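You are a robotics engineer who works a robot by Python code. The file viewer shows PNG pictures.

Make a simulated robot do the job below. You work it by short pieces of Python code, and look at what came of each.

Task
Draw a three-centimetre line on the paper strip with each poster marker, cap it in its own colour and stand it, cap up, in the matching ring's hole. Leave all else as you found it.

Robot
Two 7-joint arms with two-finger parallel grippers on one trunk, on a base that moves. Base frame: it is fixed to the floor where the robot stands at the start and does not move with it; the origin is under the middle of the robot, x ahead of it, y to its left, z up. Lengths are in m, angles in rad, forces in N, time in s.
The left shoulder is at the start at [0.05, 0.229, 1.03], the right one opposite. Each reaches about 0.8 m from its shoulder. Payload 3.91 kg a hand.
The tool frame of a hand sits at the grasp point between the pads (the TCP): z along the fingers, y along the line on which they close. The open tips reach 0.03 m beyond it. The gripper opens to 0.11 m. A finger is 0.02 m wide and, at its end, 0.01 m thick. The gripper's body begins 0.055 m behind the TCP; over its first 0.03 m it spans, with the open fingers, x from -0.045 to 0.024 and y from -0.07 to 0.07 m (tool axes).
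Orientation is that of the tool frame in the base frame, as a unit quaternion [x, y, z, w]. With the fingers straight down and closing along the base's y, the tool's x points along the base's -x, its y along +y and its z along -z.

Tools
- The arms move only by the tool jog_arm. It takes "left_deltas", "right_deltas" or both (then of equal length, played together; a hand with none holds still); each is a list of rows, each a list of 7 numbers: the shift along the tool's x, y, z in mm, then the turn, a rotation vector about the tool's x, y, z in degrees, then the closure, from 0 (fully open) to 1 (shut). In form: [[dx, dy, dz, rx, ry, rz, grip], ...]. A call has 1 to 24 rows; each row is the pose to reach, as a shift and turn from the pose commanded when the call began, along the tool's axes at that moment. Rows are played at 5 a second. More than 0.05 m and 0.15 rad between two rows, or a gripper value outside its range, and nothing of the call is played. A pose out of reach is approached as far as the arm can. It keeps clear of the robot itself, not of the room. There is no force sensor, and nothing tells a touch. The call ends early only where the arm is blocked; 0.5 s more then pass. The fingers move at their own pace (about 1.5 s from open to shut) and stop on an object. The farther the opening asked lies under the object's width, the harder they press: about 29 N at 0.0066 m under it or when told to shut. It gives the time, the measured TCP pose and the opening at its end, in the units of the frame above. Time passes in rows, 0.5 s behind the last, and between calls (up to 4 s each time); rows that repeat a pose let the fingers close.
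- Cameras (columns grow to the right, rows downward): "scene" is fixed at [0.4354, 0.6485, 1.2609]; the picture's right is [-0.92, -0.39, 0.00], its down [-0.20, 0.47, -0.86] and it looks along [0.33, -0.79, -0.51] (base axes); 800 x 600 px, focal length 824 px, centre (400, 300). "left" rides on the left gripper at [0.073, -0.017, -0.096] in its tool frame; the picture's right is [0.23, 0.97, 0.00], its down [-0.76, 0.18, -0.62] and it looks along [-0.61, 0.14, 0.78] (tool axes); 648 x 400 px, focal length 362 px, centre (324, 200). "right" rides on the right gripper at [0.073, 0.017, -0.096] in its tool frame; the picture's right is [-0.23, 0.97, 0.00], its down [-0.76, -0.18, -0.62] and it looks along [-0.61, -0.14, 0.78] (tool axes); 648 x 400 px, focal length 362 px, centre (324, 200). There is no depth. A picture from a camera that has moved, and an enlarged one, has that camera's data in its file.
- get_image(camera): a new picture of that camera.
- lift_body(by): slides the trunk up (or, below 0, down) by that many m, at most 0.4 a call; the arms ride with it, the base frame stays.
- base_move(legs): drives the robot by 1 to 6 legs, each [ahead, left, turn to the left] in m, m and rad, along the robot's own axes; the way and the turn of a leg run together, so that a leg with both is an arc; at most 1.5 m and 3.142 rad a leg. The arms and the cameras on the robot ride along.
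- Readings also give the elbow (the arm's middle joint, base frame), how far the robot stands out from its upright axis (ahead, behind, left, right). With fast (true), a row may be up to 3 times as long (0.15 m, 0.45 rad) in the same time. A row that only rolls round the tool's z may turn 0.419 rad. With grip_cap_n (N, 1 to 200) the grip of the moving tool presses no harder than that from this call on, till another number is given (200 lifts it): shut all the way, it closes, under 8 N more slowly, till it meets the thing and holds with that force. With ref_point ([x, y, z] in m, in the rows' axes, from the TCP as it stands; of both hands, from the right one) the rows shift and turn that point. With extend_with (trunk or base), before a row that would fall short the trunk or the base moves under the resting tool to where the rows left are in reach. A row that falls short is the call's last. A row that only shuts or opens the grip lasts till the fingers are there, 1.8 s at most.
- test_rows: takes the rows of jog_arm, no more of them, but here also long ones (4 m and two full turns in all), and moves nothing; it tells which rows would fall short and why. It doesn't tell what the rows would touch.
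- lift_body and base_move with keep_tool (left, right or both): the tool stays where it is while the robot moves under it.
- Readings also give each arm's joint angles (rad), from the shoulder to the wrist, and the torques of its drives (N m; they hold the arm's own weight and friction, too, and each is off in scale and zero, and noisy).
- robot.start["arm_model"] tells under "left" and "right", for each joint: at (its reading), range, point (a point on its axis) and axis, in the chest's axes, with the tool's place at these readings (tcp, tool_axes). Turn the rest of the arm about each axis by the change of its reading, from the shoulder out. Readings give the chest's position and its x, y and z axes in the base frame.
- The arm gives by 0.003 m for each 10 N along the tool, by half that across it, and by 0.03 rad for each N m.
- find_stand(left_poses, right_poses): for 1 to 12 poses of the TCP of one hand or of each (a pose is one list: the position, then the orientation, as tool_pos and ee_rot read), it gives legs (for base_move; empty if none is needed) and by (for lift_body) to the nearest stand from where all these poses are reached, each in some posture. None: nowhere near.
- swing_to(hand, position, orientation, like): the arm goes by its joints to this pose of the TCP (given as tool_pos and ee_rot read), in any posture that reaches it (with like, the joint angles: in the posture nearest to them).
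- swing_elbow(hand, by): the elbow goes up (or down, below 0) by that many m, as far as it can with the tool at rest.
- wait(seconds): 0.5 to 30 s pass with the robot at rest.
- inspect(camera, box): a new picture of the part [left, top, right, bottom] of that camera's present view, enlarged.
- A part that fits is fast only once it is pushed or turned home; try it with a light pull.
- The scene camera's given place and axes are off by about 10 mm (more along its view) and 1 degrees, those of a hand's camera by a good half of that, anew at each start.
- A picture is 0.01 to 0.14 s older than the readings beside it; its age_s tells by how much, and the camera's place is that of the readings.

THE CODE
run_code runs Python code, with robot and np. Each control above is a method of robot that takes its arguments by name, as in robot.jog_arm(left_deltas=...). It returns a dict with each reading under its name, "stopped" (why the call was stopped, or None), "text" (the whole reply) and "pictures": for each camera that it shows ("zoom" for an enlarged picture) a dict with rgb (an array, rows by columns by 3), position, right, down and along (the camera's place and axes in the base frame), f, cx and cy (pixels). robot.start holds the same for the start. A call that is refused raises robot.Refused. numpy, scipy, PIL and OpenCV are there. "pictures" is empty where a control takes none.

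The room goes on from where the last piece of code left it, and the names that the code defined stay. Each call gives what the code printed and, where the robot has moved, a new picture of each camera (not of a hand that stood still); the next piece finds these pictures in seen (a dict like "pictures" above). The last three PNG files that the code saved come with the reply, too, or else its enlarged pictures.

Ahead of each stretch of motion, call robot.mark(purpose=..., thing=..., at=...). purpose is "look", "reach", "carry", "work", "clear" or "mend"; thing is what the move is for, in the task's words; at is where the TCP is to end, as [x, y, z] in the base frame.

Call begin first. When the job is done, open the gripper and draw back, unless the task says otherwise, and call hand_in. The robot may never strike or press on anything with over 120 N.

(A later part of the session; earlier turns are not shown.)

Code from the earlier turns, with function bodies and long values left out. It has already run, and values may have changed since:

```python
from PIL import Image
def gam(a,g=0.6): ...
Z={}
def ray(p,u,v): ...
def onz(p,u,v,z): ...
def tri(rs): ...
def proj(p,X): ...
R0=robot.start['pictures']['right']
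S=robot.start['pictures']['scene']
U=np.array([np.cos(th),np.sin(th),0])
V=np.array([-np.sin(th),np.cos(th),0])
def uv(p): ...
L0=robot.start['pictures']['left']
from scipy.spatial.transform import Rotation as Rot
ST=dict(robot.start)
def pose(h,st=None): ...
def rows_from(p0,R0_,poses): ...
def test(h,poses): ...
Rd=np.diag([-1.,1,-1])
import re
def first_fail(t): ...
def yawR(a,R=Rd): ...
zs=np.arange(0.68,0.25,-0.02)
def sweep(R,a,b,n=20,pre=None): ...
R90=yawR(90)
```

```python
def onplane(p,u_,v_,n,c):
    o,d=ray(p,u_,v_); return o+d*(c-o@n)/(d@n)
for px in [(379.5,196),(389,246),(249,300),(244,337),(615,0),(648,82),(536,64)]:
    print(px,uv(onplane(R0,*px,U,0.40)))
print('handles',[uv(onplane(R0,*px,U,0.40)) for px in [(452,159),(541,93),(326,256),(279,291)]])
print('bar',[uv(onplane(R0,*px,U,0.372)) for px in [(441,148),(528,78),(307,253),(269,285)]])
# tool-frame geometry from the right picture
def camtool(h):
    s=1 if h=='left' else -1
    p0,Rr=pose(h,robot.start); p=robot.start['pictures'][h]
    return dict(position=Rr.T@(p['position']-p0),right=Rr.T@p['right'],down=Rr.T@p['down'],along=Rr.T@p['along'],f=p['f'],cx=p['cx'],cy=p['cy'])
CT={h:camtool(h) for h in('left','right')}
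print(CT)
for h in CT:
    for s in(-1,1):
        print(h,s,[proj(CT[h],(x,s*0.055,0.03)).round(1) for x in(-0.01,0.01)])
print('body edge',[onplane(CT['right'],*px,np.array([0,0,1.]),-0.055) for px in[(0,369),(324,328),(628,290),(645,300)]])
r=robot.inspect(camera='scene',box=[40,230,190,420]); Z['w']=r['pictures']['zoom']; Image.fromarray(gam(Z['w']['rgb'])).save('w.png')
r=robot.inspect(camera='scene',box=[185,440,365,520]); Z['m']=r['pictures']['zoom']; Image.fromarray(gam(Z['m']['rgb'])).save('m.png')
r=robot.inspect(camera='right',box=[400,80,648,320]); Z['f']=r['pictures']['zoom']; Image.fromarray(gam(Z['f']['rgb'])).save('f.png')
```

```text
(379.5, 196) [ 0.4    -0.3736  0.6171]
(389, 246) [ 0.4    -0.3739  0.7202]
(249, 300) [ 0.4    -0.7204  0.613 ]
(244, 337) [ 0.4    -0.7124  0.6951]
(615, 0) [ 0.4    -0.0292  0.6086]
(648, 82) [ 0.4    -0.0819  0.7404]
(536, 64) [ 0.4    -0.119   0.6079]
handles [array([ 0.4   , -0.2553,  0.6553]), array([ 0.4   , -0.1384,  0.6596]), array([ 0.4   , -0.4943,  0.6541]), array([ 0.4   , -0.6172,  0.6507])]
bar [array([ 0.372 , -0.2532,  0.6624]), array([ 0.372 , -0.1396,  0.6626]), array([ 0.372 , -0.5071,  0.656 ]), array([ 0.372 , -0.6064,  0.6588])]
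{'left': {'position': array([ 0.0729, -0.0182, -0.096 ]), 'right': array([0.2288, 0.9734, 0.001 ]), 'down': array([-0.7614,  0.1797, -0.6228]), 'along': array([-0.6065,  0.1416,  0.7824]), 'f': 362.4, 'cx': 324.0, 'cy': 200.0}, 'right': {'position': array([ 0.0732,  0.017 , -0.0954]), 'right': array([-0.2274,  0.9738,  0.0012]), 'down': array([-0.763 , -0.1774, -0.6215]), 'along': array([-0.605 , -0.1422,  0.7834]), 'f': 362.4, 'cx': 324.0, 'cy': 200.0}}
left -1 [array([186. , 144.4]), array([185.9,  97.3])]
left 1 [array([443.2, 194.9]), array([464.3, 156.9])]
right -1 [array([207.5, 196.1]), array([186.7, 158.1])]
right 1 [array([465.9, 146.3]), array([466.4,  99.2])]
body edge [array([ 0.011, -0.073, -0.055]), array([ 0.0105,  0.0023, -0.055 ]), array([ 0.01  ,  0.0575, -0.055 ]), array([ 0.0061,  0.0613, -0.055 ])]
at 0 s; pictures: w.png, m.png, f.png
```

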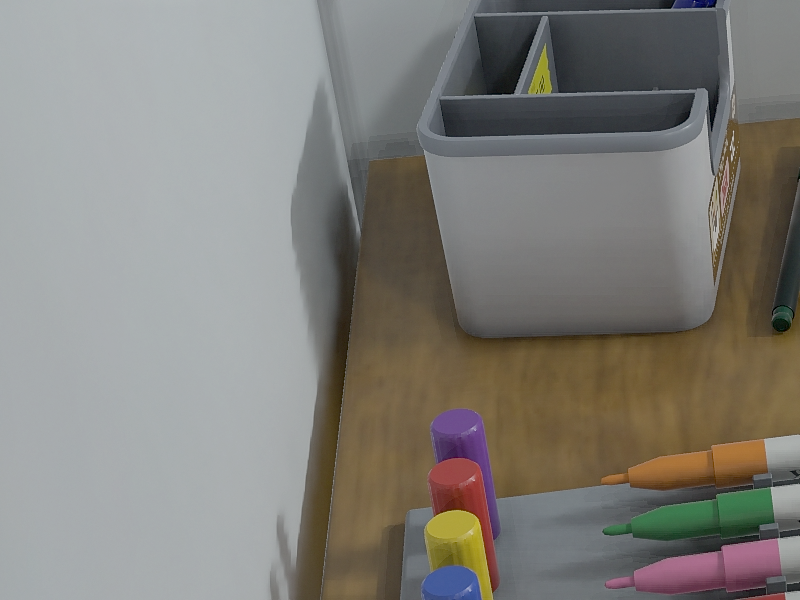

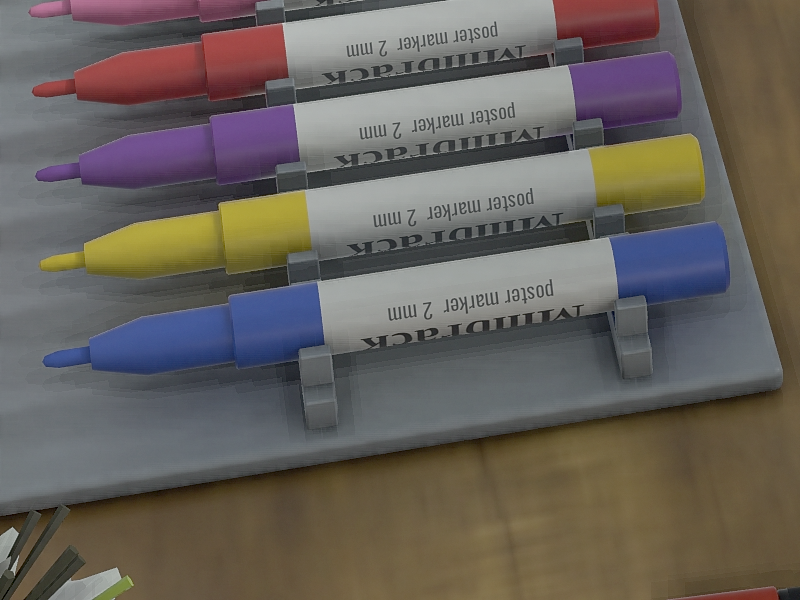

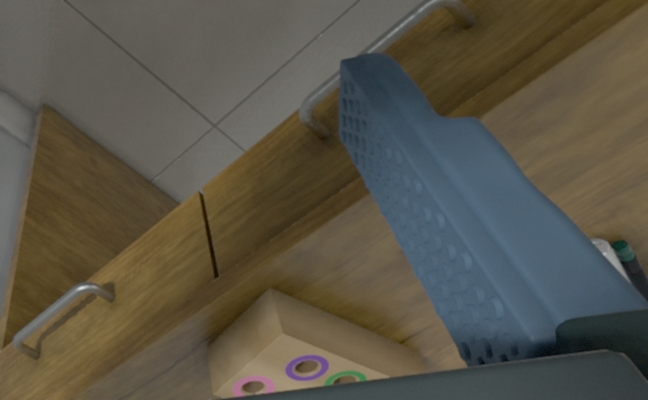

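```python
Rt=yawR(-90)
for z in np.arange(0.58,0.73,0.01):
    print(round(z-0.03,3),sweep(Rt,(0.34,0,z),(0.15,0,z),pre=[((0.35,-0.3,0.75),Rt,1)]),sweep(Rt,(0.34,-0.12,z),(0.15,-0.12,z),pre=[((0.35,-0.3,0.75),Rt,1)]))
print('desk corner',uv(onz(Z['w'],370,161,0.74)),uv(onz(Z['w'],323,599,0.74)))
for vv in(-0.72,-0.735,-0.75): print('room corner',uv(onplane(Z['w'],319,0,V,vv)),uv(onplane(Z['w'],345,140,V,vv)))
print('cap',uv(onz(Z['w'],457,423,0.783)),uv(onz(Z['c'],307,411,0.783)))
AM=robot.start['arm_model']
def rotm(a,t):
    K=np.array([[0,-a[2],a[1]],[a[2],0,-a[0]],[-a[1],a[0],0]]);return np.eye(3)+np.sin(t)*K+(1-np.cos(t))*K@K
AX={h:np.array(AM[h]['axis'])/np.linalg.norm(AM[h]['axis'],axis=1)[:,None] for h in AM}
PT={h:np.array(AM[h]['point']) for h in AM}
LIM={h:np.array(AM[h]['range']) for h in AM}
def fk(h,q):
    m=AM[h];R=np.eye(3);t=np.zeros(3);pts=[];axs=[]
    for i in range(7):
        a=AX[h][i];p=PT[h][i]
        pts.append(R@p+t);axs.append(R@a)
        Ri=rotm(a,q[i]-m['at'][i]); t=t+R@(p-Ri@p); R=R@Ri
    return R@np.array(m['tcp'])+t,R@np.array(m['tool_axes']).T,np.array(pts),np.array(axs)
for h in AM:
    p,R,pts,axs=fk(h,np.zeros(7)); print(h,p,'\n',R,'\n',pts,'\n',axs)
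```

```text
0.55 [0.287 0.    0.58 ] the arm would meet the robot's [ 0.286 -0.12   0.58 ] the arm would meet the robot's
0.56 [0.287 0.    0.59 ] the arm would meet the robot's [ 0.286 -0.12   0.59 ] the arm would meet the robot's
0.57 [0.287 0.    0.6  ] the arm would meet the robot's [ 0.286 -0.12   0.6  ] the arm would meet the robot's
0.58 [0.235 0.    0.61 ] the arm would meet the robot's [ 0.235 -0.12   0.61 ] the arm would meet the robot's
0.59 [0.235 0.    0.62 ] the arm would meet the robot's [ 0.235 -0.12   0.62 ] the arm would meet the robot's
0.6 [0.235 0.    0.63 ] the arm would meet the robot's [ 0.235 -0.12   0.63 ] the arm would meet the robot's
0.61 [0.235 0.    0.64 ] the arm would meet the robot's [ 0.235 -0.12   0.64 ] the arm would meet the robot's
0.62 [0.235 0.    0.65 ] the arm would meet the robot's [ 0.235 -0.12   0.65 ] the arm would meet the robot's
0.63 [0.235 0.    0.66 ] the arm would meet the robot's [ 0.235 -0.12   0.66 ] the arm would meet the robot's
0.64 [0.232 0.    0.67 ] the arm would meet the robot's [ 0.229 -0.12   0.67 ] the arm would meet the robot's
0.65 [0.23 0.   0.68] the arm would meet the robot's [ 0.229 -0.12   0.68 ] the arm would meet the robot's
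0.66 [0.23 0.   0.69] the arm would meet the robot's [ 0.229 -0.12   0.69 ] the arm would meet the robot's
0.67 [0.179 0.    0.7  ] the arm would meet the robot's [ 0.193 -0.12   0.7  ] the arm would meet the robot's
0.68 [0.179 0.    0.71 ] the arm would meet the robot's [ 0.201 -0.12   0.71 ] joint 4 at its end (1 is at th
0.69 [0.179 0.    0.72 ] the arm would meet the robot's [ 0.21 -0.12  0.72] joint 4 at its end (1 is at th
0.7 [0.178 0.    0.73 ] the arm would meet the robot's [ 0.216 -0.12   0.73 ] joint 4 at its end (1 is at th
desk corner [ 0.8818 -0.704   0.74  ] [ 0.8775 -0.4162  0.74  ]
room corner [ 0.8912 -0.72    0.8059] [ 0.8923 -0.72    0.7424]
room corner [ 0.8936 -0.735   0.7991] [ 0.8947 -0.735   0.7345]
room corner [ 0.896  -0.75    0.7922] [ 0.8971 -0.75    0.7267]
cap [ 0.8311 -0.4413  0.783 ] [ 0.8283 -0.2761  0.783 ]
left [ 0.05    0.2291 -0.7999] 
 [[-1.  0.  0.]
 [ 0.  1.  0.]
 [-0.  0. -1.]] 
 [[ 0.05    0.1646  0.    ]
 [ 0.05    0.229   0.    ]
 [ 0.05    0.229  -0.093 ]
 [ 0.07    0.229  -0.31  ]
 [ 0.05    0.2291 -0.406 ]
 [ 0.05    0.2291 -0.6099]
 [ 0.05    0.2291 -0.6649]] 
 [[ 0.     -1.      0.    ]
 [ 1.      0.      0.    ]
 [-0.     -0.      1.    ]
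 [ 0.     -1.     -0.    ]
 [ 0.     -0.      1.    ]
 [ 0.0001 -1.     -0.    ]
 [-0.     -0.      1.    ]]
right [ 0.0501 -0.229  -0.7999] 
 [[-1.     -0.0002 -0.0001]
 [-0.0002  1.      0.    ]
 [ 0.0001  0.     -1.    ]] 
 [[ 0.05   -0.1646  0.    ]
 [ 0.05   -0.229   0.    ]
 [ 0.05   -0.229  -0.093 ]
 [ 0.0701 -0.229  -0.31  ]
 [ 0.0501 -0.2289 -0.406 ]
 [ 0.0501 -0.229  -0.6099]
 [ 0.0501 -0.229  -0.6649]] 
 [[ 0.     -1.      0.    ]
 [-1.      0.      0.0001]
 [-0.     -0.0001 -1.    ]
 [ 0.     -1.      0.    ]
 [-0.     -0.     -1.    ]
 [ 0.     -1.     -0.    ]
 [-0.0001  0.     -1.    ]]
at 0 s; pictures: scene
```

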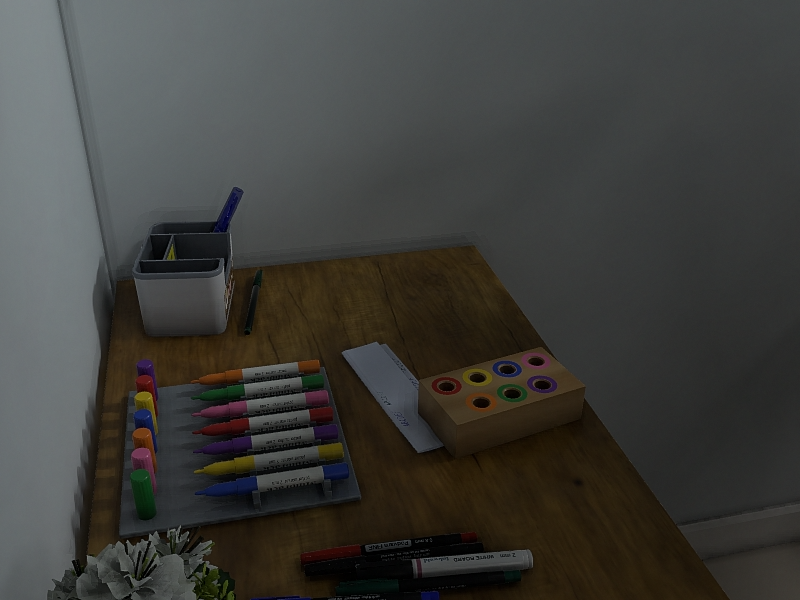

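```python
def low(x,y,z,R=Rd):
    t=test('right',[((0.35,-0.4,0.7),R,1),((x,y,z),R,1)])
    return t.split('rad;')[-1][:130]
for x in (0.05,0.25):
  for y in (-0.40,-0.36,-0.34,-0.32,-0.30,-0.28):
    print(x,y,low(x,y,0.13))
```

```text
0.05 -0.4  the last pose is in reach with the trunk moved by -0.2 m; with extend_with the robot looks for a place from which the rows are in
0.05 -0.36  no clear posture reaches the last pose from here; with extend_with the robot looks for a place from which the rows are in reach)
0.05 -0.34  no clear posture reaches the last pose from here; with extend_with the robot looks for a place from which the rows are in reach)
0.05 -0.32  no clear posture reaches the last pose from here; with extend_with the robot looks for a place from which the rows are in reach)
0.05 -0.3  no clear posture reaches the last pose from here; with extend_with the robot looks for a place from which the rows are in reach)
0.05 -0.28  no clear posture reaches the last pose from here; with extend_with the robot looks for a place from which the rows are in reach)
0.25 -0.4  the last pose is in reach with the trunk moved by -0.25 m; with extend_with the robot looks for a place from which the rows are i
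0.25 -0.36  the last pose is in reach with the trunk moved by -0.2 m; with extend_with the robot looks for a place from which the rows are in
0.25 -0.34  the last pose is in reach with the trunk moved by -0.2 m; with extend_with the robot looks for a place from which the rows are in
0.25 -0.32  the last pose is in reach with the trunk moved by -0.2 m; with extend_with the robot looks for a place from which the rows are in
0.25 -0.3  the last pose is in reach with the trunk moved by -0.2 m; with extend_with the robot looks for a place from which the rows are in
0.25 -0.28  no clear posture reaches the last pose from here; with extend_with the robot looks for a place from which the rows are in reach)
at 0 s; pictures: scene
```

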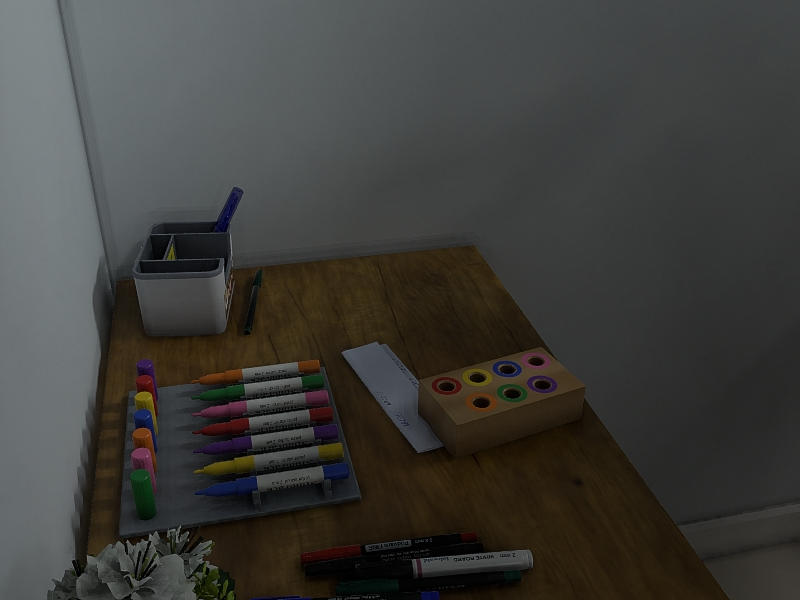

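```python
def okl(x,y,z,R=Rd): return 'is in reach' in low(x,y,z,R)
for ang in (0,20,40,60,80):
    a=np.radians(-ang); R=yawR(-ang-170)  # camera away from the body
    lo,hi=0.28,0.45
    if not okl(hi*np.cos(a),hi*np.sin(a),0.19,R): print(ang,'hi fails',low(hi*np.cos(a),hi*np.sin(a),0.19,R)); hi=0.39; 
    if not okl(hi*np.cos(a),hi*np.sin(a),0.19,R): print('again');continue
    for _ in range(5):
        m=(lo+hi)/2
        if okl(m*np.cos(a),m*np.sin(a),0.19,R): hi=m
        else: lo=m
    print(ang,lo,hi)
for x in (-0.05,0.05,0.1,0.15,0.2,0.25,0.3):
    lo,hi=0.15,0.42
    for _ in range(6):
        m=(lo+hi)/2
        if okl(x,-m,0.11): hi=m
        else: lo=m
    print('x',x,lo,hi)
```

```text
0 hi fails  no clear posture reaches the last pose from here; it does with the base 0.424 m ahead and 0.424 to the left and the trunk moved b
0 0.3453125 0.34875
20 0.34375 0.3490625
40 0.34375 0.3490625
60 0.34375 0.3490625
80 0.34375 0.3490625
x -0.05 0.36515625 0.369375
x 0.05 0.36515625 0.369375
x 0.1 0.3525 0.35671875
x 0.15 0.33140624999999996 0.33562499999999995
x 0.2 0.31453125 0.31875
x 0.25 0.28921874999999997 0.2934375
x 0.3 0.25125 0.25546874999999997
at 0 s; pictures: scene
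```

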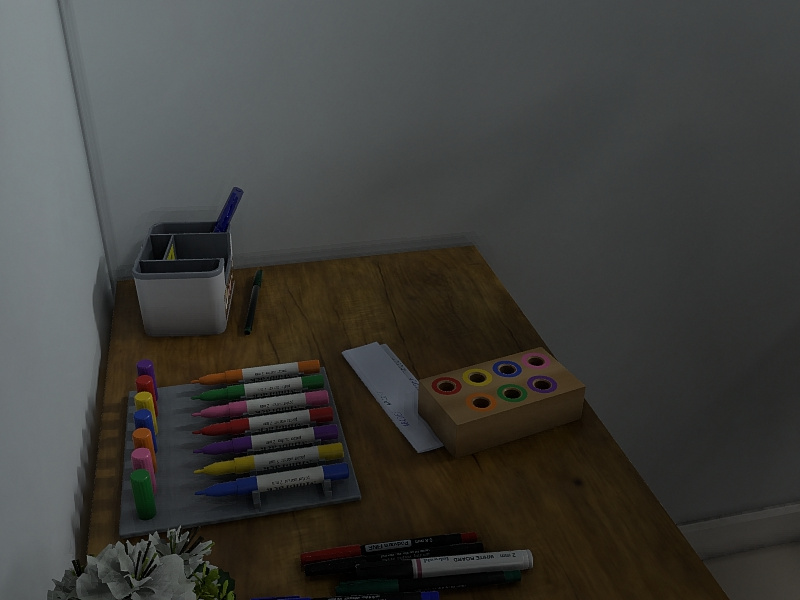

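```python
from scipy.optimize import least_squares
def swivel(h,pts):
    s,e,w=pts[1],pts[3],pts[5]
    n=(w-s)/np.linalg.norm(w-s)
    dn=np.array([0,0,-1.]);dn=dn-n*(dn@n);dn/=np.linalg.norm(dn)
    out=np.cross(n,dn)*(1 if h=='left' else -1)
    r=(e-s)-n*((e-s)@n)
    return np.degrees(np.arctan2(r@out,r@dn))
def ik(h,p,R,sw,q0=None):
    def res(q):
        pp,RR,pts,_=fk(h,q)
        return np.r_[(pp-p)*10,Rot.from_matrix(RR@R.T).as_rotvec(),np.radians((swivel(h,pts)-sw+180)%360-180)*0.3]
    seeds=[q0] if q0 is not None else [np.array([1.2,0.6,-1.2*s,1.2,-1.2*a,b,0]) for s in((1,) if h=='right' else (1,)) for a,b in((1,1.3),(-1,-1.3))]
    out=[]
    for s in seeds:
        r=least_squares(res,s,max_nfev=60)
        q=(r.x+np.pi)%(2*np.pi)-np.pi
        out.append((q,float(np.linalg.norm(r.fun)),float(np.min(np.minimum(q-LIM[h][:,0],LIM[h][:,1]-q)))))
    return out
for h in AM:
    print(h,swivel(h,fk(h,np.array(AM[h]['at']))[2]))
def Rz(a): return Rot.from_euler('z',a,degrees=True).as_matrix()
def Ry(a): return Rot.from_euler('y',a,degrees=True).as_matrix()
def Rx(a): return Rot.from_euler('x',a,degrees=True).as_matrix()
def handR(yaw,tilt): return Rz(yaw)@Ry(-tilt)@Rd     # tilt>0: fingers point ahead
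def keyposes(al=15,ga=30):
    P={}
    for n,v in (('O',-0.435),('B',-0.27)):
        R=handR(0,al);P['right','grasp'+n]=(np.array([0.705,v,0.762])-R[:,2]*0.02,R)
    for yw in (15,40):
        R=handR(yw,al-55); d=Rz(yw)@np.array([np.cos(np.radians(55)),0,-np.sin(np.radians(55))])
        P['right','draw%d'%yw]=(np.array([0.60,-0.45,0.742])-d*0.083-R[:,2]*0.02,R)
    R=handR(65,al+90);P['right','present']=(np.array([0.70,-0.27,0.95])-R[:,2]*0.02,R)
    for n,v in (('Pu',-0.441),('G',-0.276)):
        R=handR(-50,ga);P['left','cap'+n]=(np.array([0.83,v,0.765])-R[:,2]*0.03,R)
    R=handR(-40,ga);P['left','capping']=(np.array([0.70,-0.27,1.02])-R[:,2]*0.03,R)
    R=handR(-60,ga);P['left','pink']=(np.array([0.445,-0.364,0.87])-R[:,2]*0.03,R)
    return P
def evalstand(u0,v0,phi,zc,P,sws=(30,60,90,120,140)):
    Rb=Rz(phi);t=np.array([u0,v0,zc])
    for (h,n),(p,R) in P.items():
        pc,Rc=Rb.T@(p-t),Rb.T@R
        w=pc-Rc[:,2]*0.19; s=f'{h[0]} {n:8s} d={np.linalg.norm(w-PT[h][1]):.3f} '
        for sw in sws:
            sol=ik(h,pc,Rc,sw)
            e=Rb@fk(h,sol[0][0])[2][3]+t
            s+=f'| {sw}: '+'/'.join('%.2f'%m if er<1e-3 else 'x' for q,er,m in sol)+f' v{e[1]:.2f} z{e[2]:.2f} '
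        print(s)
evalstand(0.15,-0.26,-15,1.08,keyposes())
```

```text
left 111.49121954641771
right 81.43144492111084
r graspO   d=0.528 | 30: 0.15/0.37 v-0.54 z0.89 | 60: 0.49/0.55 v-0.60 z0.95 | 90: 0.62/0.62 v-0.62 z1.02 | 120: 0.43/0.43 v-0.59 z1.10 | 140: 0.13/0.13 v-0.56 z1.14 
r graspB   d=0.570 | 30: 0.04/0.04 v-0.44 z0.93 | 60: 0.15/0.15 v-0.47 z0.97 | 90: 0.17/0.17 v-0.48 z1.02 | 120: 0.09/0.09 v-0.46 z1.08 | 140: 0.00/0.00 v-0.44 z1.10 
r draw15   d=0.560 | 30: -0.48/-0.48 v-0.52 z0.92 | 60: -0.29/-0.29 v-0.57 z0.96 | 90: -0.04/-0.04 v-0.58 z1.02 | 120: 0.16/0.18 v-0.56 z1.08 | 140: 0.05/0.13 v-0.54 z1.12 
r draw40   d=0.548 | 30: -0.49/-0.49 v-0.51 z0.91 | 60: -0.34/-0.34 v-0.56 z0.96 | 90: -0.10/-0.09 v-0.58 z1.02 | 120: -0.14/0.17 v-0.56 z1.09 | 140: -0.05/0.15 v-0.52 z1.13 
r present  d=0.511 | 30: 0.49/0.49 v-0.56 z0.85 | 60: 0.67/0.67 v-0.62 z0.91 | 90: 0.71/0.71 v-0.64 z0.99 | 120: 0.37/0.37 v-0.62 z1.06 | 140: 0.07/0.07 v-0.58 z1.11 
l capPu    d=0.600 | 30: 0.09/0.27 v-0.18 z0.97 | 60: -0.02/0.35 v-0.16 z0.99 | 90: -0.06/0.37 v-0.16 z1.02 | 120: -0.01/0.34 v-0.17 z1.04 | 140: 0.08/0.10 v-0.18 z1.06 
l capG     d=0.536 | 30: 0.17/0.66 v-0.04 z0.89 | 60: -0.02/0.87 v0.00 z0.94 | 90: -0.13/0.95 v0.02 z1.02 | 120: -0.08/0.40 v-0.00 z1.09 | 140: 0.04/0.04 v-0.04 z1.13 
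l capping  d=0.409 | 30: -0.09/-0.09 v-0.05 z0.96 | 60: 0.26/0.26 v0.04 z1.04 | 90: 0.51/0.66 v0.08 z1.15 | 120: 0.38/0.38 v0.07 z1.26 | 140: 0.04/0.04 v0.03 z1.31 
l pink     d=0.255 | 30: -0.07/-0.07 v-0.08 z0.83 | 60: 0.10/0.10 v-0.04 z0.93 | 90: 0.10/0.10 v-0.03 z1.07 | 120: 0.10/0.10 v-0.05 z1.21 | 140: 0.10/0.10 v-0.09 z1.28
at 0 s; pictures: none, as the robot has not moved
```

```python
def keyposes(al=25,ga=32):
    P={}
    for n,v in (('O',-0.435),('B',-0.27)):
        R=handR(0,al);P['right','grasp'+n]=(np.array([0.705,v,0.762])-R[:,2]*0.02,R)
    for nm,(uu,vv) in dict(a=(0.60,-0.41),b=(0.585,-0.48)).items():
        yw=5
        R=handR(yw,al-55); d=Rz(yw)@np.array([np.cos(np.radians(55)),0,-np.sin(np.radians(55))])
        P['right','draw'+nm]=(np.array([uu,vv,0.742])-d*0.083-R[:,2]*0.02,R)
    R=handR(65,al+90);P['right','present']=(np.array([0.70,-0.27,0.98])-R[:,2]*0.02,R)
    R=handR(65,al+55);P['right','present2']=(np.array([0.70,-0.27,0.93])-R[:,2]*0.02,R)
    for n,v in (('Pu',-0.441),('G',-0.276)):
        R=handR(-50,ga);P['left','cap'+n]=(np.array([0.83,v,0.765])-R[:,2]*0.03,R)
    R=handR(-40,ga);P['left','capping']=(np.array([0.70,-0.27,1.05])-R[:,2]*0.03,R)
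    R=handR(-80,ga);P['left','pink']=(np.array([0.445,-0.364,0.87])-R[:,2]*0.03,R)
    R=handR(-80,ga);P['left','purple']=(np.array([0.453,-0.325,0.90])-R[:,2]*0.03,R)
    return P
for zc in (1.03,1.10):
    print(zc);evalstand(0.15,-0.26,-15,zc,keyposes(),sws=(60,90,120))
# plant
print(tri([ray(S,150,560),ray(L0,150,270)]))
for z in(0.8,0.83,0.86,0.89): print(z,[uv(onz(S,*px,z)).round(3) for px in [(55,575),(150,535),(213,542),(235,580)]])
print([uv(onz(L0,*px,0.74)).round(3) for px in [(150,231),(185,247),(129,250)]])
```

```text
1.03
r graspO   d=0.487 | 60: 0.49/0.55 v-0.62 z0.90 | 90: 0.72/0.72 v-0.65 z0.99 | 120: 0.44/0.44 v-0.62 z1.08 
r graspB   d=0.533 | 60: 0.24/0.24 v-0.50 z0.92 | 90: 0.27/0.27 v-0.52 z0.99 | 120: 0.19/0.19 v-0.49 z1.06 
r drawa    d=0.527 | 60: -0.20/-0.20 v-0.58 z0.93 | 90: 0.10/0.10 v-0.60 z1.01 | 120: 0.36/0.36 v-0.58 z1.09 
r drawb    d=0.505 | 60: -0.25/-0.25 v-0.63 z0.92 | 90: 0.08/0.08 v-0.66 z1.01 | 120: 0.37/0.37 v-0.63 z1.10 
r present  d=0.503 | 60: 0.65/0.65 v-0.62 z0.88 | 90: 0.70/0.70 v-0.64 z0.96 | 120: 0.40/0.40 v-0.61 z1.04 
r present2 d=0.479 | 60: 0.63/0.71 v-0.64 z0.90 | 90: 0.79/0.08 v-0.66 z1.00 | 120: 0.44/0.44 v-0.64 z1.09 
l capPu    d=0.586 | 60: -0.12/0.43 v-0.14 z0.95 | 90: -0.10/0.47 v-0.13 z0.99 | 120: -0.13/0.42 v-0.14 z1.03 
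l capG     d=0.521 | 60: -0.07/0.83 v0.02 z0.91 | 90: -0.11/0.99 v0.03 z0.99 | 120: -0.11/0.38 v0.01 z1.07 
l capping  d=0.433 | 60: 0.19/0.19 v0.03 z1.04 | 90: 0.45/0.59 v0.07 z1.14 | 120: 0.34/0.41 v0.07 z1.23 
l pink     d=0.260 | 60: 0.12/0.12 v-0.02 z0.91 | 90: 0.12/0.12 v0.02 z1.04 | 120: 0.12/0.12 v0.01 z1.18 
l purple   d=0.243 | 60: 0.06/0.06 v0.02 z0.92 | 90: 0.06/0.06 v0.07 z1.06 | 120: 0.06/0.06 v0.06 z1.20 
1.1
r graspO   d=0.503 | 60: 0.41/0.64 v-0.62 z0.94 | 90: 0.69/0.69 v-0.64 z1.02 | 120: 0.39/0.39 v-0.61 z1.11 
r graspB   d=0.548 | 60: 0.23/0.23 v-0.49 z0.96 | 90: 0.24/0.24 v-0.50 z1.02 | 120: 0.14/0.14 v-0.48 z1.09 
r drawa    d=0.537 | 60: -0.09/-0.09 v-0.58 z0.97 | 90: 0.19/0.19 v-0.59 z1.04 | 120: 0.42/0.44 v-0.57 z1.12 
r drawb    d=0.515 | 60: -0.14/-0.14 v-0.63 z0.96 | 90: 0.17/0.17 v-0.65 z1.04 | 120: 0.37/0.42 v-0.63 z1.13 
r present  d=0.526 | 60: -0.97/0.62 v-0.60 z0.92 | 90: 0.65/0.65 v-0.62 z0.99 | 120: 0.36/0.36 v-0.60 z1.06 
r present2 d=0.493 | 60: 0.70/0.70 v-0.63 z0.94 | 90: 0.76/-0.16 v-0.66 z1.03 | 120: 0.39/0.39 v-0.63 z1.12 
l capPu    d=0.600 | 60: -0.01/0.36 v-0.16 z1.00 | 90: -0.06/0.39 v-0.15 z1.02 | 120: 0.34/0.34 v-0.16 z1.05 
l capG     d=0.536 | 60: -0.00/0.87 v0.01 z0.95 | 90: -0.12/0.95 v0.02 z1.02 | 120: -0.08/0.40 v-0.00 z1.09 
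l capping  d=0.405 | 60: 0.27/0.27 v0.04 z1.06 | 90: 0.52/0.68 v0.09 z1.17 | 120: 0.37/0.37 v0.07 z1.28 
l pink     d=0.262 | 60: 0.13/0.13 v0.01 z0.94 | 90: 0.13/0.13 v0.02 z1.08 | 120: 0.13/0.13 v-0.02 z1.21 
l purple   d=0.237 | 60: 0.04/0.03 v0.05 z0.95 | 90: 0.04/0.03 v0.07 z1.09 | 120: 0.04/0.03 v0.04 z1.23 
(array([0.7464, 0.3644, 0.7852]), [0.030957883514018115, 0.030957883514018163])
0.8 [array([ 0.879, -0.166,  0.8  ]), array([ 0.815, -0.189,  0.8  ]), array([ 0.77 , -0.172,  0.8  ]), array([ 0.756, -0.133,  0.8  ])]
0.83 [array([ 0.869, -0.137,  0.83 ]), array([ 0.81 , -0.159,  0.83 ]), array([ 0.768, -0.143,  0.83 ]), array([ 0.755, -0.107,  0.83 ])]
0.86 [array([ 0.86 , -0.108,  0.86 ]), array([ 0.804, -0.129,  0.86 ]), array([ 0.765, -0.114,  0.86 ]), array([ 0.753, -0.08 ,  0.86 ])]
0.89 [array([ 0.85, -0.08,  0.89]), array([ 0.799, -0.098,  0.89 ]), array([ 0.763, -0.085,  0.89 ]), array([ 0.751, -0.054,  0.89 ])]
[array([ 0.782, -0.091,  0.74 ]), array([ 0.825, -0.067,  0.74 ]), array([ 0.8  , -0.141,  0.74 ])]
at 0 s; pictures: none, as the robot has not moved
```

```python
from scipy.spatial.transform import Slerp
def jac(h,q):
    p,R,pts,axs=fk(h,q)
    return np.vstack([np.cross(axs,p-pts).T,axs.T]),p,R,pts
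def track(h,q,poses,Rb,t,n=30,verbose=True,names=None):
    q=np.array(q,float)
    for k,(p1,R1) in enumerate(poses):
        p1,R1=Rb.T@(p1-t),Rb.T@R1
        _,p0,R0_,_=jac(h,q); dv=Rot.from_matrix(R1@R0_.T).as_rotvec()
        mm=9;ev=9
        for i in range(1,n+1):
            pt=p0+(p1-p0)*i/n;Rt=Rot.from_rotvec(dv*i/n).as_matrix()@R0_
            for _ in range(3):
                J,p,R,pts=jac(h,q)
                e=np.r_[pt-p,Rot.from_matrix(Rt@R.T).as_rotvec()]
                q=q+J.T@np.linalg.solve(J@J.T+1e-5*np.eye(6),e)
            mm=min(mm,np.min(np.minimum(q-LIM[h][:,0],LIM[h][:,1]-q)));ev=min(ev,(Rb@pts[3]+t)[1])
        if verbose: print(names[k] if names else k,q.round(2),'margin %.2f sw %.0f elbow v %.3f'%(mm,swivel(h,pts),ev),(Rb@pts[3]+t).round(2))
    return q
Rb,tb=Rz(-20),np.array([0.145,-0.24,1.03])
P=keyposes()
wait=(np.array([0.62,-0.50,0.95]),handR(0,0))
for sw in (90,110):
 for q,er,m in ik('right',Rb.T@(wait[0]-tb),Rb.T@wait[1],sw):
  print('branch',q.round(2),er)
  seq=['graspB','drawb','present']
  track('right',q,([P['right',n] for n in seq]+[wait])*2,Rb,tb,names=(seq+['wait'])*2)
```

```text
branch [ 1.75  0.32 -1.51  1.24 -1.44  1.74 -2.55] 6.940494327883926e-12
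graspB [ 1.48 -0.21 -1.72  1.05 -1.96  1.16 -2.11] margin 0.19 sw 94 elbow v -0.645 [ 0.42 -0.49  1.  ]
drawb [ 1.53  0.23 -1.63  1.17 -1.32  1.95 -2.59] margin 0.06 sw 92 elbow v -0.626 [ 0.38 -0.63  1.02]
present [ 0.74 -0.11 -0.56  1.2  -0.95  0.83 -4.67] margin -1.67 sw 18 elbow v -0.695 [ 0.34 -0.51  0.82]
wait [ 1.78  0.32 -1.55  1.24 -1.41  1.72 -2.56] margin -1.55 sw 93 elbow v -0.704 [ 0.36 -0.65  1.09]
graspB [ 1.51 -0.22 -1.77  1.05 -1.91  1.14 -2.1 ] margin 0.18 sw 97 elbow v -0.645 [ 0.42 -0.49  1.01]
drawb [ 1.56  0.23 -1.68  1.17 -1.28  1.92 -2.6 ] margin 0.09 sw 95 elbow v -0.625 [ 0.38 -0.63  1.02]
present [ 0.75 -0.1  -0.57  1.2  -0.93  0.82 -4.68] margin -1.68 sw 19 elbow v -0.698 [ 0.34 -0.51  0.82]
wait [ 1.82  0.32 -1.62  1.24 -1.35  1.68 -2.56] margin -1.56 sw 96 elbow v -0.706 [ 0.36 -0.65  1.1 ]
branch [ 1.75  0.32 -1.51  1.25  1.7  -1.74  0.59] 6.254200308986742e-11
graspB [ 1.48 -0.21 -1.72  1.05  1.19 -1.16  1.03] margin 0.19 sw 94 elbow v -0.645 [ 0.42 -0.49  1.  ]
drawb [ 1.53  0.23 -1.63  1.18  1.82 -1.95  0.55] margin 0.06 sw 92 elbow v -0.626 [ 0.38 -0.63  1.02]
present [ 0.74 -0.11 -0.56  1.2   2.19 -0.83 -1.53] margin 0.12 sw 18 elbow v -0.695 [ 0.34 -0.51  0.82]
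wait [ 1.78  0.32 -1.55  1.25  1.74 -1.72  0.59] margin 0.29 sw 93 elbow v -0.704 [ 0.36 -0.65  1.09]
graspB [ 1.51 -0.22 -1.77  1.05  1.23 -1.14  1.04] margin 0.18 sw 97 elbow v -0.645 [ 0.42 -0.49  1.01]
drawb [ 1.56  0.23 -1.68  1.18  1.86 -1.92  0.54] margin 0.09 sw 95 elbow v -0.625 [ 0.38 -0.63  1.02]
present [ 0.75 -0.1  -0.57  1.2   2.21 -0.82 -1.54] margin 0.14 sw 19 elbow v -0.698 [ 0.34 -0.51  0.82]
wait [ 1.82  0.32 -1.62  1.25  1.79 -1.68  0.58] margin 0.33 sw 96 elbow v -0.706 [ 0.36 -0.65  1.1 ]
branch [ 1.96  0.3  -1.86  1.24 -1.16  1.54 -2.61] 3.096375401633084e-11
graspB [ 1.68 -0.28 -2.04  1.05 -1.62  0.96 -2.06] margin 0.13 sw 118 elbow v -0.635 [ 0.42 -0.48  1.05]
drawb [ 1.72  0.19 -1.96  1.17 -1.05  1.77 -2.67] margin 0.15 sw 112 elbow v -0.615 [ 0.39 -0.62  1.07]
present [ 0.77 -0.07 -0.63  1.2  -0.85  0.79 -4.71] margin -1.71 sw 23 elbow v -0.705 [ 0.34 -0.52  0.82]
wait [ 2.12  0.23 -2.14  1.24 -0.92  1.39 -2.69] margin -1.60 sw 127 elbow v -0.701 [ 0.35 -0.61  1.18]
graspB [ 1.85 -0.38 -2.32  1.05 -1.27  0.77 -2.09] margin 0.02 sw 140 elbow v -0.612 [ 0.42 -0.44  1.09]
drawb [ 1.85  0.11 -2.22  1.17 -0.83  1.64 -2.77] margin 0.04 sw 128 elbow v -0.593 [ 0.39 -0.59  1.1 ]
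present [ 0.79 -0.04 -0.67  1.2  -0.78  0.77 -4.75] margin -1.74 sw 26 elbow v -0.702 [ 0.34 -0.53  0.82]
wait [ 2.26  0.11 -2.42  1.24 -0.63  1.26 -2.83] margin -1.63 sw 145 elbow v -0.699 [ 0.34 -0.58  1.22]
branch [ 1.96  0.3  -1.86  1.25  1.98 -1.54  0.54] 3.988789088236839e-15
graspB [ 1.68 -0.28 -2.04  1.05  1.52 -0.96  1.09] margin 0.13 sw 118 elbow v -0.635 [ 0.42 -0.48  1.05]
drawb [ 1.72  0.19 -1.96  1.18  2.09 -1.77  0.47] margin 0.15 sw 112 elbow v -0.615 [ 0.39 -0.62  1.07]
present [ 0.77 -0.07 -0.63  1.2   2.29 -0.79 -1.57] margin 0.30 sw 23 elbow v -0.705 [ 0.34 -0.52  0.82]
wait [ 2.12  0.23 -2.14  1.25  2.22 -1.39  0.45] margin 0.40 sw 127 elbow v -0.701 [ 0.35 -0.61  1.18]
graspB [ 1.85 -0.38 -2.32  1.05  1.87 -0.76  1.05] margin 0.02 sw 140 elbow v -0.611 [ 0.42 -0.44  1.09]
drawb [ 1.85  0.11 -2.22  1.18  2.31 -1.64  0.38] margin 0.04 sw 128 elbow v -0.593 [ 0.39 -0.59  1.1 ]
present [ 0.79 -0.04 -0.67  1.2   2.36 -0.77 -1.6 ] margin 0.36 sw 26 elbow v -0.702 [ 0.34 -0.53  0.82]
wait [ 2.26  0.11 -2.42  1.25  2.51 -1.26  0.31] margin 0.14 sw 145 elbow v -0.699 [ 0.34 -0.58  1.22]
at 0 s; pictures: none, as the robot has not moved
```

```python
LOG=[]
RUV=Rz(35.5)   # desk frame -> base frame
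def B(p): return RUV@np.array(p,float)
def upd(r):
    global ST
    for k,v in r.items():
        if k not in('pictures','text'): ST[k]=v
    if r.get('stopped'): print('STOPPED',r['stopped'])
    return r
def status(hs=('left','right')):
    for h in hs:
        p,R=pose(h); q=np.array(ST[h+'_joint angles'])
        print(h,'tcp',(RUV.T@p).round(4),'w',ST[h+'_width'],'elbow',(RUV.T@np.array(ST[h+'_elbow'])).round(3),'q',q.round(2),'sw %.0f'%swivel(h,fk(h,q)[2]))
    print('t',ST['time'],'chest',(RUV.T@np.array(ST['chest position'])).round(4),ST['robot x, y, heading'],ST['stands out'])
def snap(tag,cams=('left','right')):
    out={}
    for c in cams:
        r=upd(robot.get_image(camera=c)); p=r['pictures'][c]
        p['st']={k:v for k,v in ST.items() if k!='arm_model'}; p['cam']=c; IM[tag+'_'+c[0]]=p; out[c]=p
    return out
IM={}
for c in('left','right','scene'):
    p=dict(robot.start['pictures'][c]);p['cam']=c;p['st']=dict(robot.start);IM['0_'+c[0]]=p
def spline(way,h,vmax=0.04,wmax=0.12,blend=0.04,nmin=1):
    """way: list of (p,R,grip); starts at the present pose; returns per-row poses, corners rounded, eased"""
    p0,R0_=pose(h); W=[(p0,R0_,GR[h])]+[(np.array(p,float),R,g) for p,R,g in way]
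    seg=[max(np.linalg.norm(b[0]-a[0])/vmax,np.linalg.norm(Rot.from_matrix(a[1].T@b[1]).as_rotvec())/wmax,1e-3) for a,b in zip(W,W[1:])]
    T=np.r_[0,np.cumsum(seg)]
    sl=Slerp(T,Rot.from_matrix([w[1] for w in W]))
    PP=np.array([w[0] for w in W]);GG=np.array([w[2] for w in W])
    def at(t):
        d=min(blend/vmax,t,T[-1]-t); ts=np.clip(t+np.linspace(-d,d,7),0,T[-1])
        return np.array([np.interp(ts,T,PP[:,i]).mean() for i in range(3)]),sl(ts).mean().as_matrix(),float(np.interp(t,T,GG))
    return at,T[-1]
def sample(at,T,n):
    s=np.arange(1,n+1)/n
    a=min(0.5,1.5/n); vm=1/(1-a)
    f=np.where(s<a,vm*s*s/(2*a),np.where(s>1-a,1-vm*(1-s)**2/(2*a),vm*(s-a/2)))
    return [at(min(T,x*T)) for x in f]
GR={'left':0.,'right':0.}
def plan(ways,n=None,**kw):
    sp={h:spline(w,h,**kw) for h,w in ways.items()}
    n=n or max(2,int(np.ceil(max(T for _,T in sp.values())+1.5)))
    return {h:sample(at,T,n) for h,(at,T) in sp.items()}
def play(pl,check=True,**kw):
    n=len(next(iter(pl.values()))); k=int(np.ceil(n/24)); idx=np.array_split(np.arange(n),k)
    for ii in idx:
        args={h+'_deltas':rows_from(*pose(h),[ps[i] for i in ii]) for h,ps in pl.items()}
        if check:
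            t=robot.test_rows(**args)['text']
            if 'short' in t: print('NOT PLAYED',t); return None
        r=upd(robot.jog_arm(**args,**kw))
        for h,ps in pl.items(): GR[h]=ps[ii[-1]][2]
        if r.get('stopped'): return r
    return r
def gw(w): return float(np.clip(1-w/0.11,0,1))
def quat(R): return list(map(float,Rot.from_matrix(R).as_quat()))
pR=[0.535,-0.082,0.95]
robot.mark(purpose='reach',thing='poster markers',at=pR)
try:
    r=upd(robot.swing_to(hand='right',position=pR,orientation=quat(handR(20,0)),like=[1.9,0.31,-1.75,1.25,1.9,-1.6,0.55]))
    print(r['text'][:200])
except robot.Refused as e: print('refused',e)
status()
```

```text
time: 5.0
left_tool_pos: [0.3906, 0.5463, 0.9914]
left_ee_rot: [0.001, 1.0, 0.001, 0.0]
left_width: 0.1101
left_joint angles: [-0.157, 2.056, 0.099, 1.422, 2.054, -1.571, -0.086]
left_joint torques: [
left tcp [0.6352 0.2179 0.9914] w 0.1101 elbow [0.368 0.358 1.173] q [-0.16  2.06  0.1   1.42  2.05 -1.57 -0.09] sw 112
right tcp [ 0.3876 -0.3778  0.9497] w 0.11 elbow [ 0.096 -0.447  1.111] q [ 1.86  0.32 -1.68  1.25  1.84 -1.64  0.57] sw 100
t 5.0 chest [0.     0.0007 1.0298] [0.0031, 0.0009, 0.002] [0.583, 0.295, 0.616, 0.374]
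at 5 s; pictures: scene, right
```

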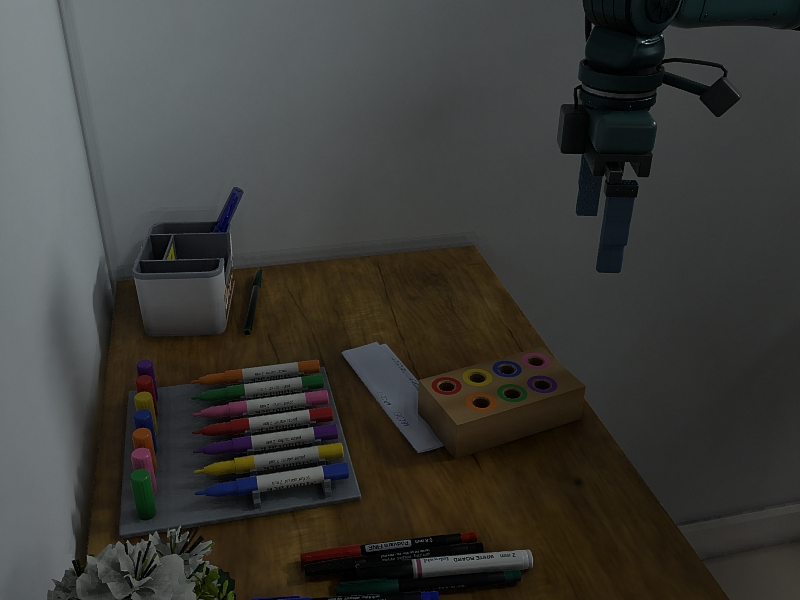

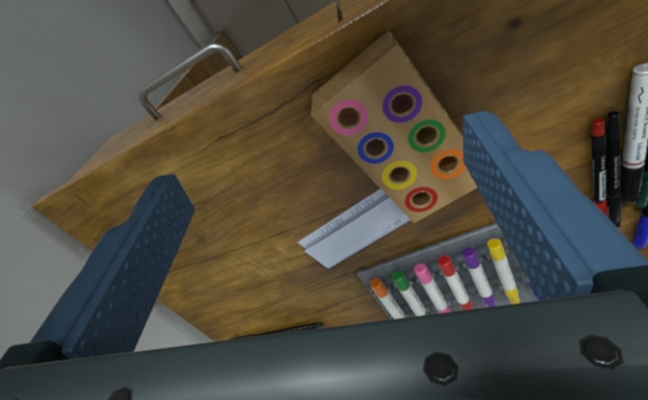

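```python
def mosaic(cam,tag,k=3):
    """sharp k-times picture of the whole view, from enlarged tiles"""
    r=upd(robot.get_image(camera=cam)); p=dict(r['pictures'][cam]); H,W=p['rgb'].shape[:2]
    import cv2
    big=cv2.resize(p['rgb'],(W*k,H*k),interpolation=cv2.INTER_CUBIC)
    for i in range(k):
        for j in range(k):
            box=[W*i/k,H*j/k,W*(i+1)/k,H*(j+1)/k]
            z=robot.inspect(camera=cam,box=[float(b) for b in box])['pictures']['zoom']
            s=p['f']*k/z['f']; ox=p['cx']*k-z['cx']*s; oy=p['cy']*k-z['cy']*s
            M=np.array([[s,0,ox+0.5*s-0.5],[0,s,oy+0.5*s-0.5]])
            w=cv2.warpAffine(z['rgb'],M,(W*k,H*k),flags=cv2.INTER_LINEAR,borderMode=cv2.BORDER_REPLICATE)
            big[H*j:H*(j+1),W*i:W*(i+1)]=w[H*j:H*(j+1),W*i:W*(i+1)]
    p.update(rgb=big,f=p['f']*k,cx=p['cx']*k,cy=p['cy']*k,cam=cam,st={a:b for a,b in ST.items() if a!='arm_model'})
    IM[tag]=p; return p
def show(p,name,box=None,s=1,g=0.65):
    im=Image.fromarray(gam(p['rgb'],g))
    if box: im=im.crop(box)
    if s!=1: im=im.resize((int(im.width*s),int(im.height*s)),Image.LANCZOS)
    im.save(name+'.png')
mosaic('left','L0'); mosaic('scene','S1'); mosaic('right','R1')
pL=np.array([0.467,0.223,0.96])
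robot.mark(purpose='reach',thing='green cap',at=list(pL))
r=play(plan({'left':[(pL,handR(-35,5),0.)]}))
status()
mosaic('left','L1'); mosaic('scene','S2')
show(IM['L1'],'L1');show(IM['R1'],'R1');show(IM['S2'],'S2',s=0.75)
```

```text
left tcp [ 0.5099 -0.0895  0.9613] w 0.1101 elbow [0.428 0.213 1.195] q [-0.76  2.42  0.86  1.75  2.11 -1.3   0.16] sw 119
right tcp [ 0.3881 -0.3778  0.9502] w 0.11 elbow [ 0.096 -0.447  1.111] q [ 1.86  0.32 -1.68  1.25  1.84 -1.64  0.57] sw 100
t 7.4 chest [-0.0008 -0.0006  1.0294] [0.0031, 0.0009, 0.002] [0.583, 0.295, 0.498, 0.374]
at 7 s; pictures: scene, left, L1.png, R1.png, S2.png
```

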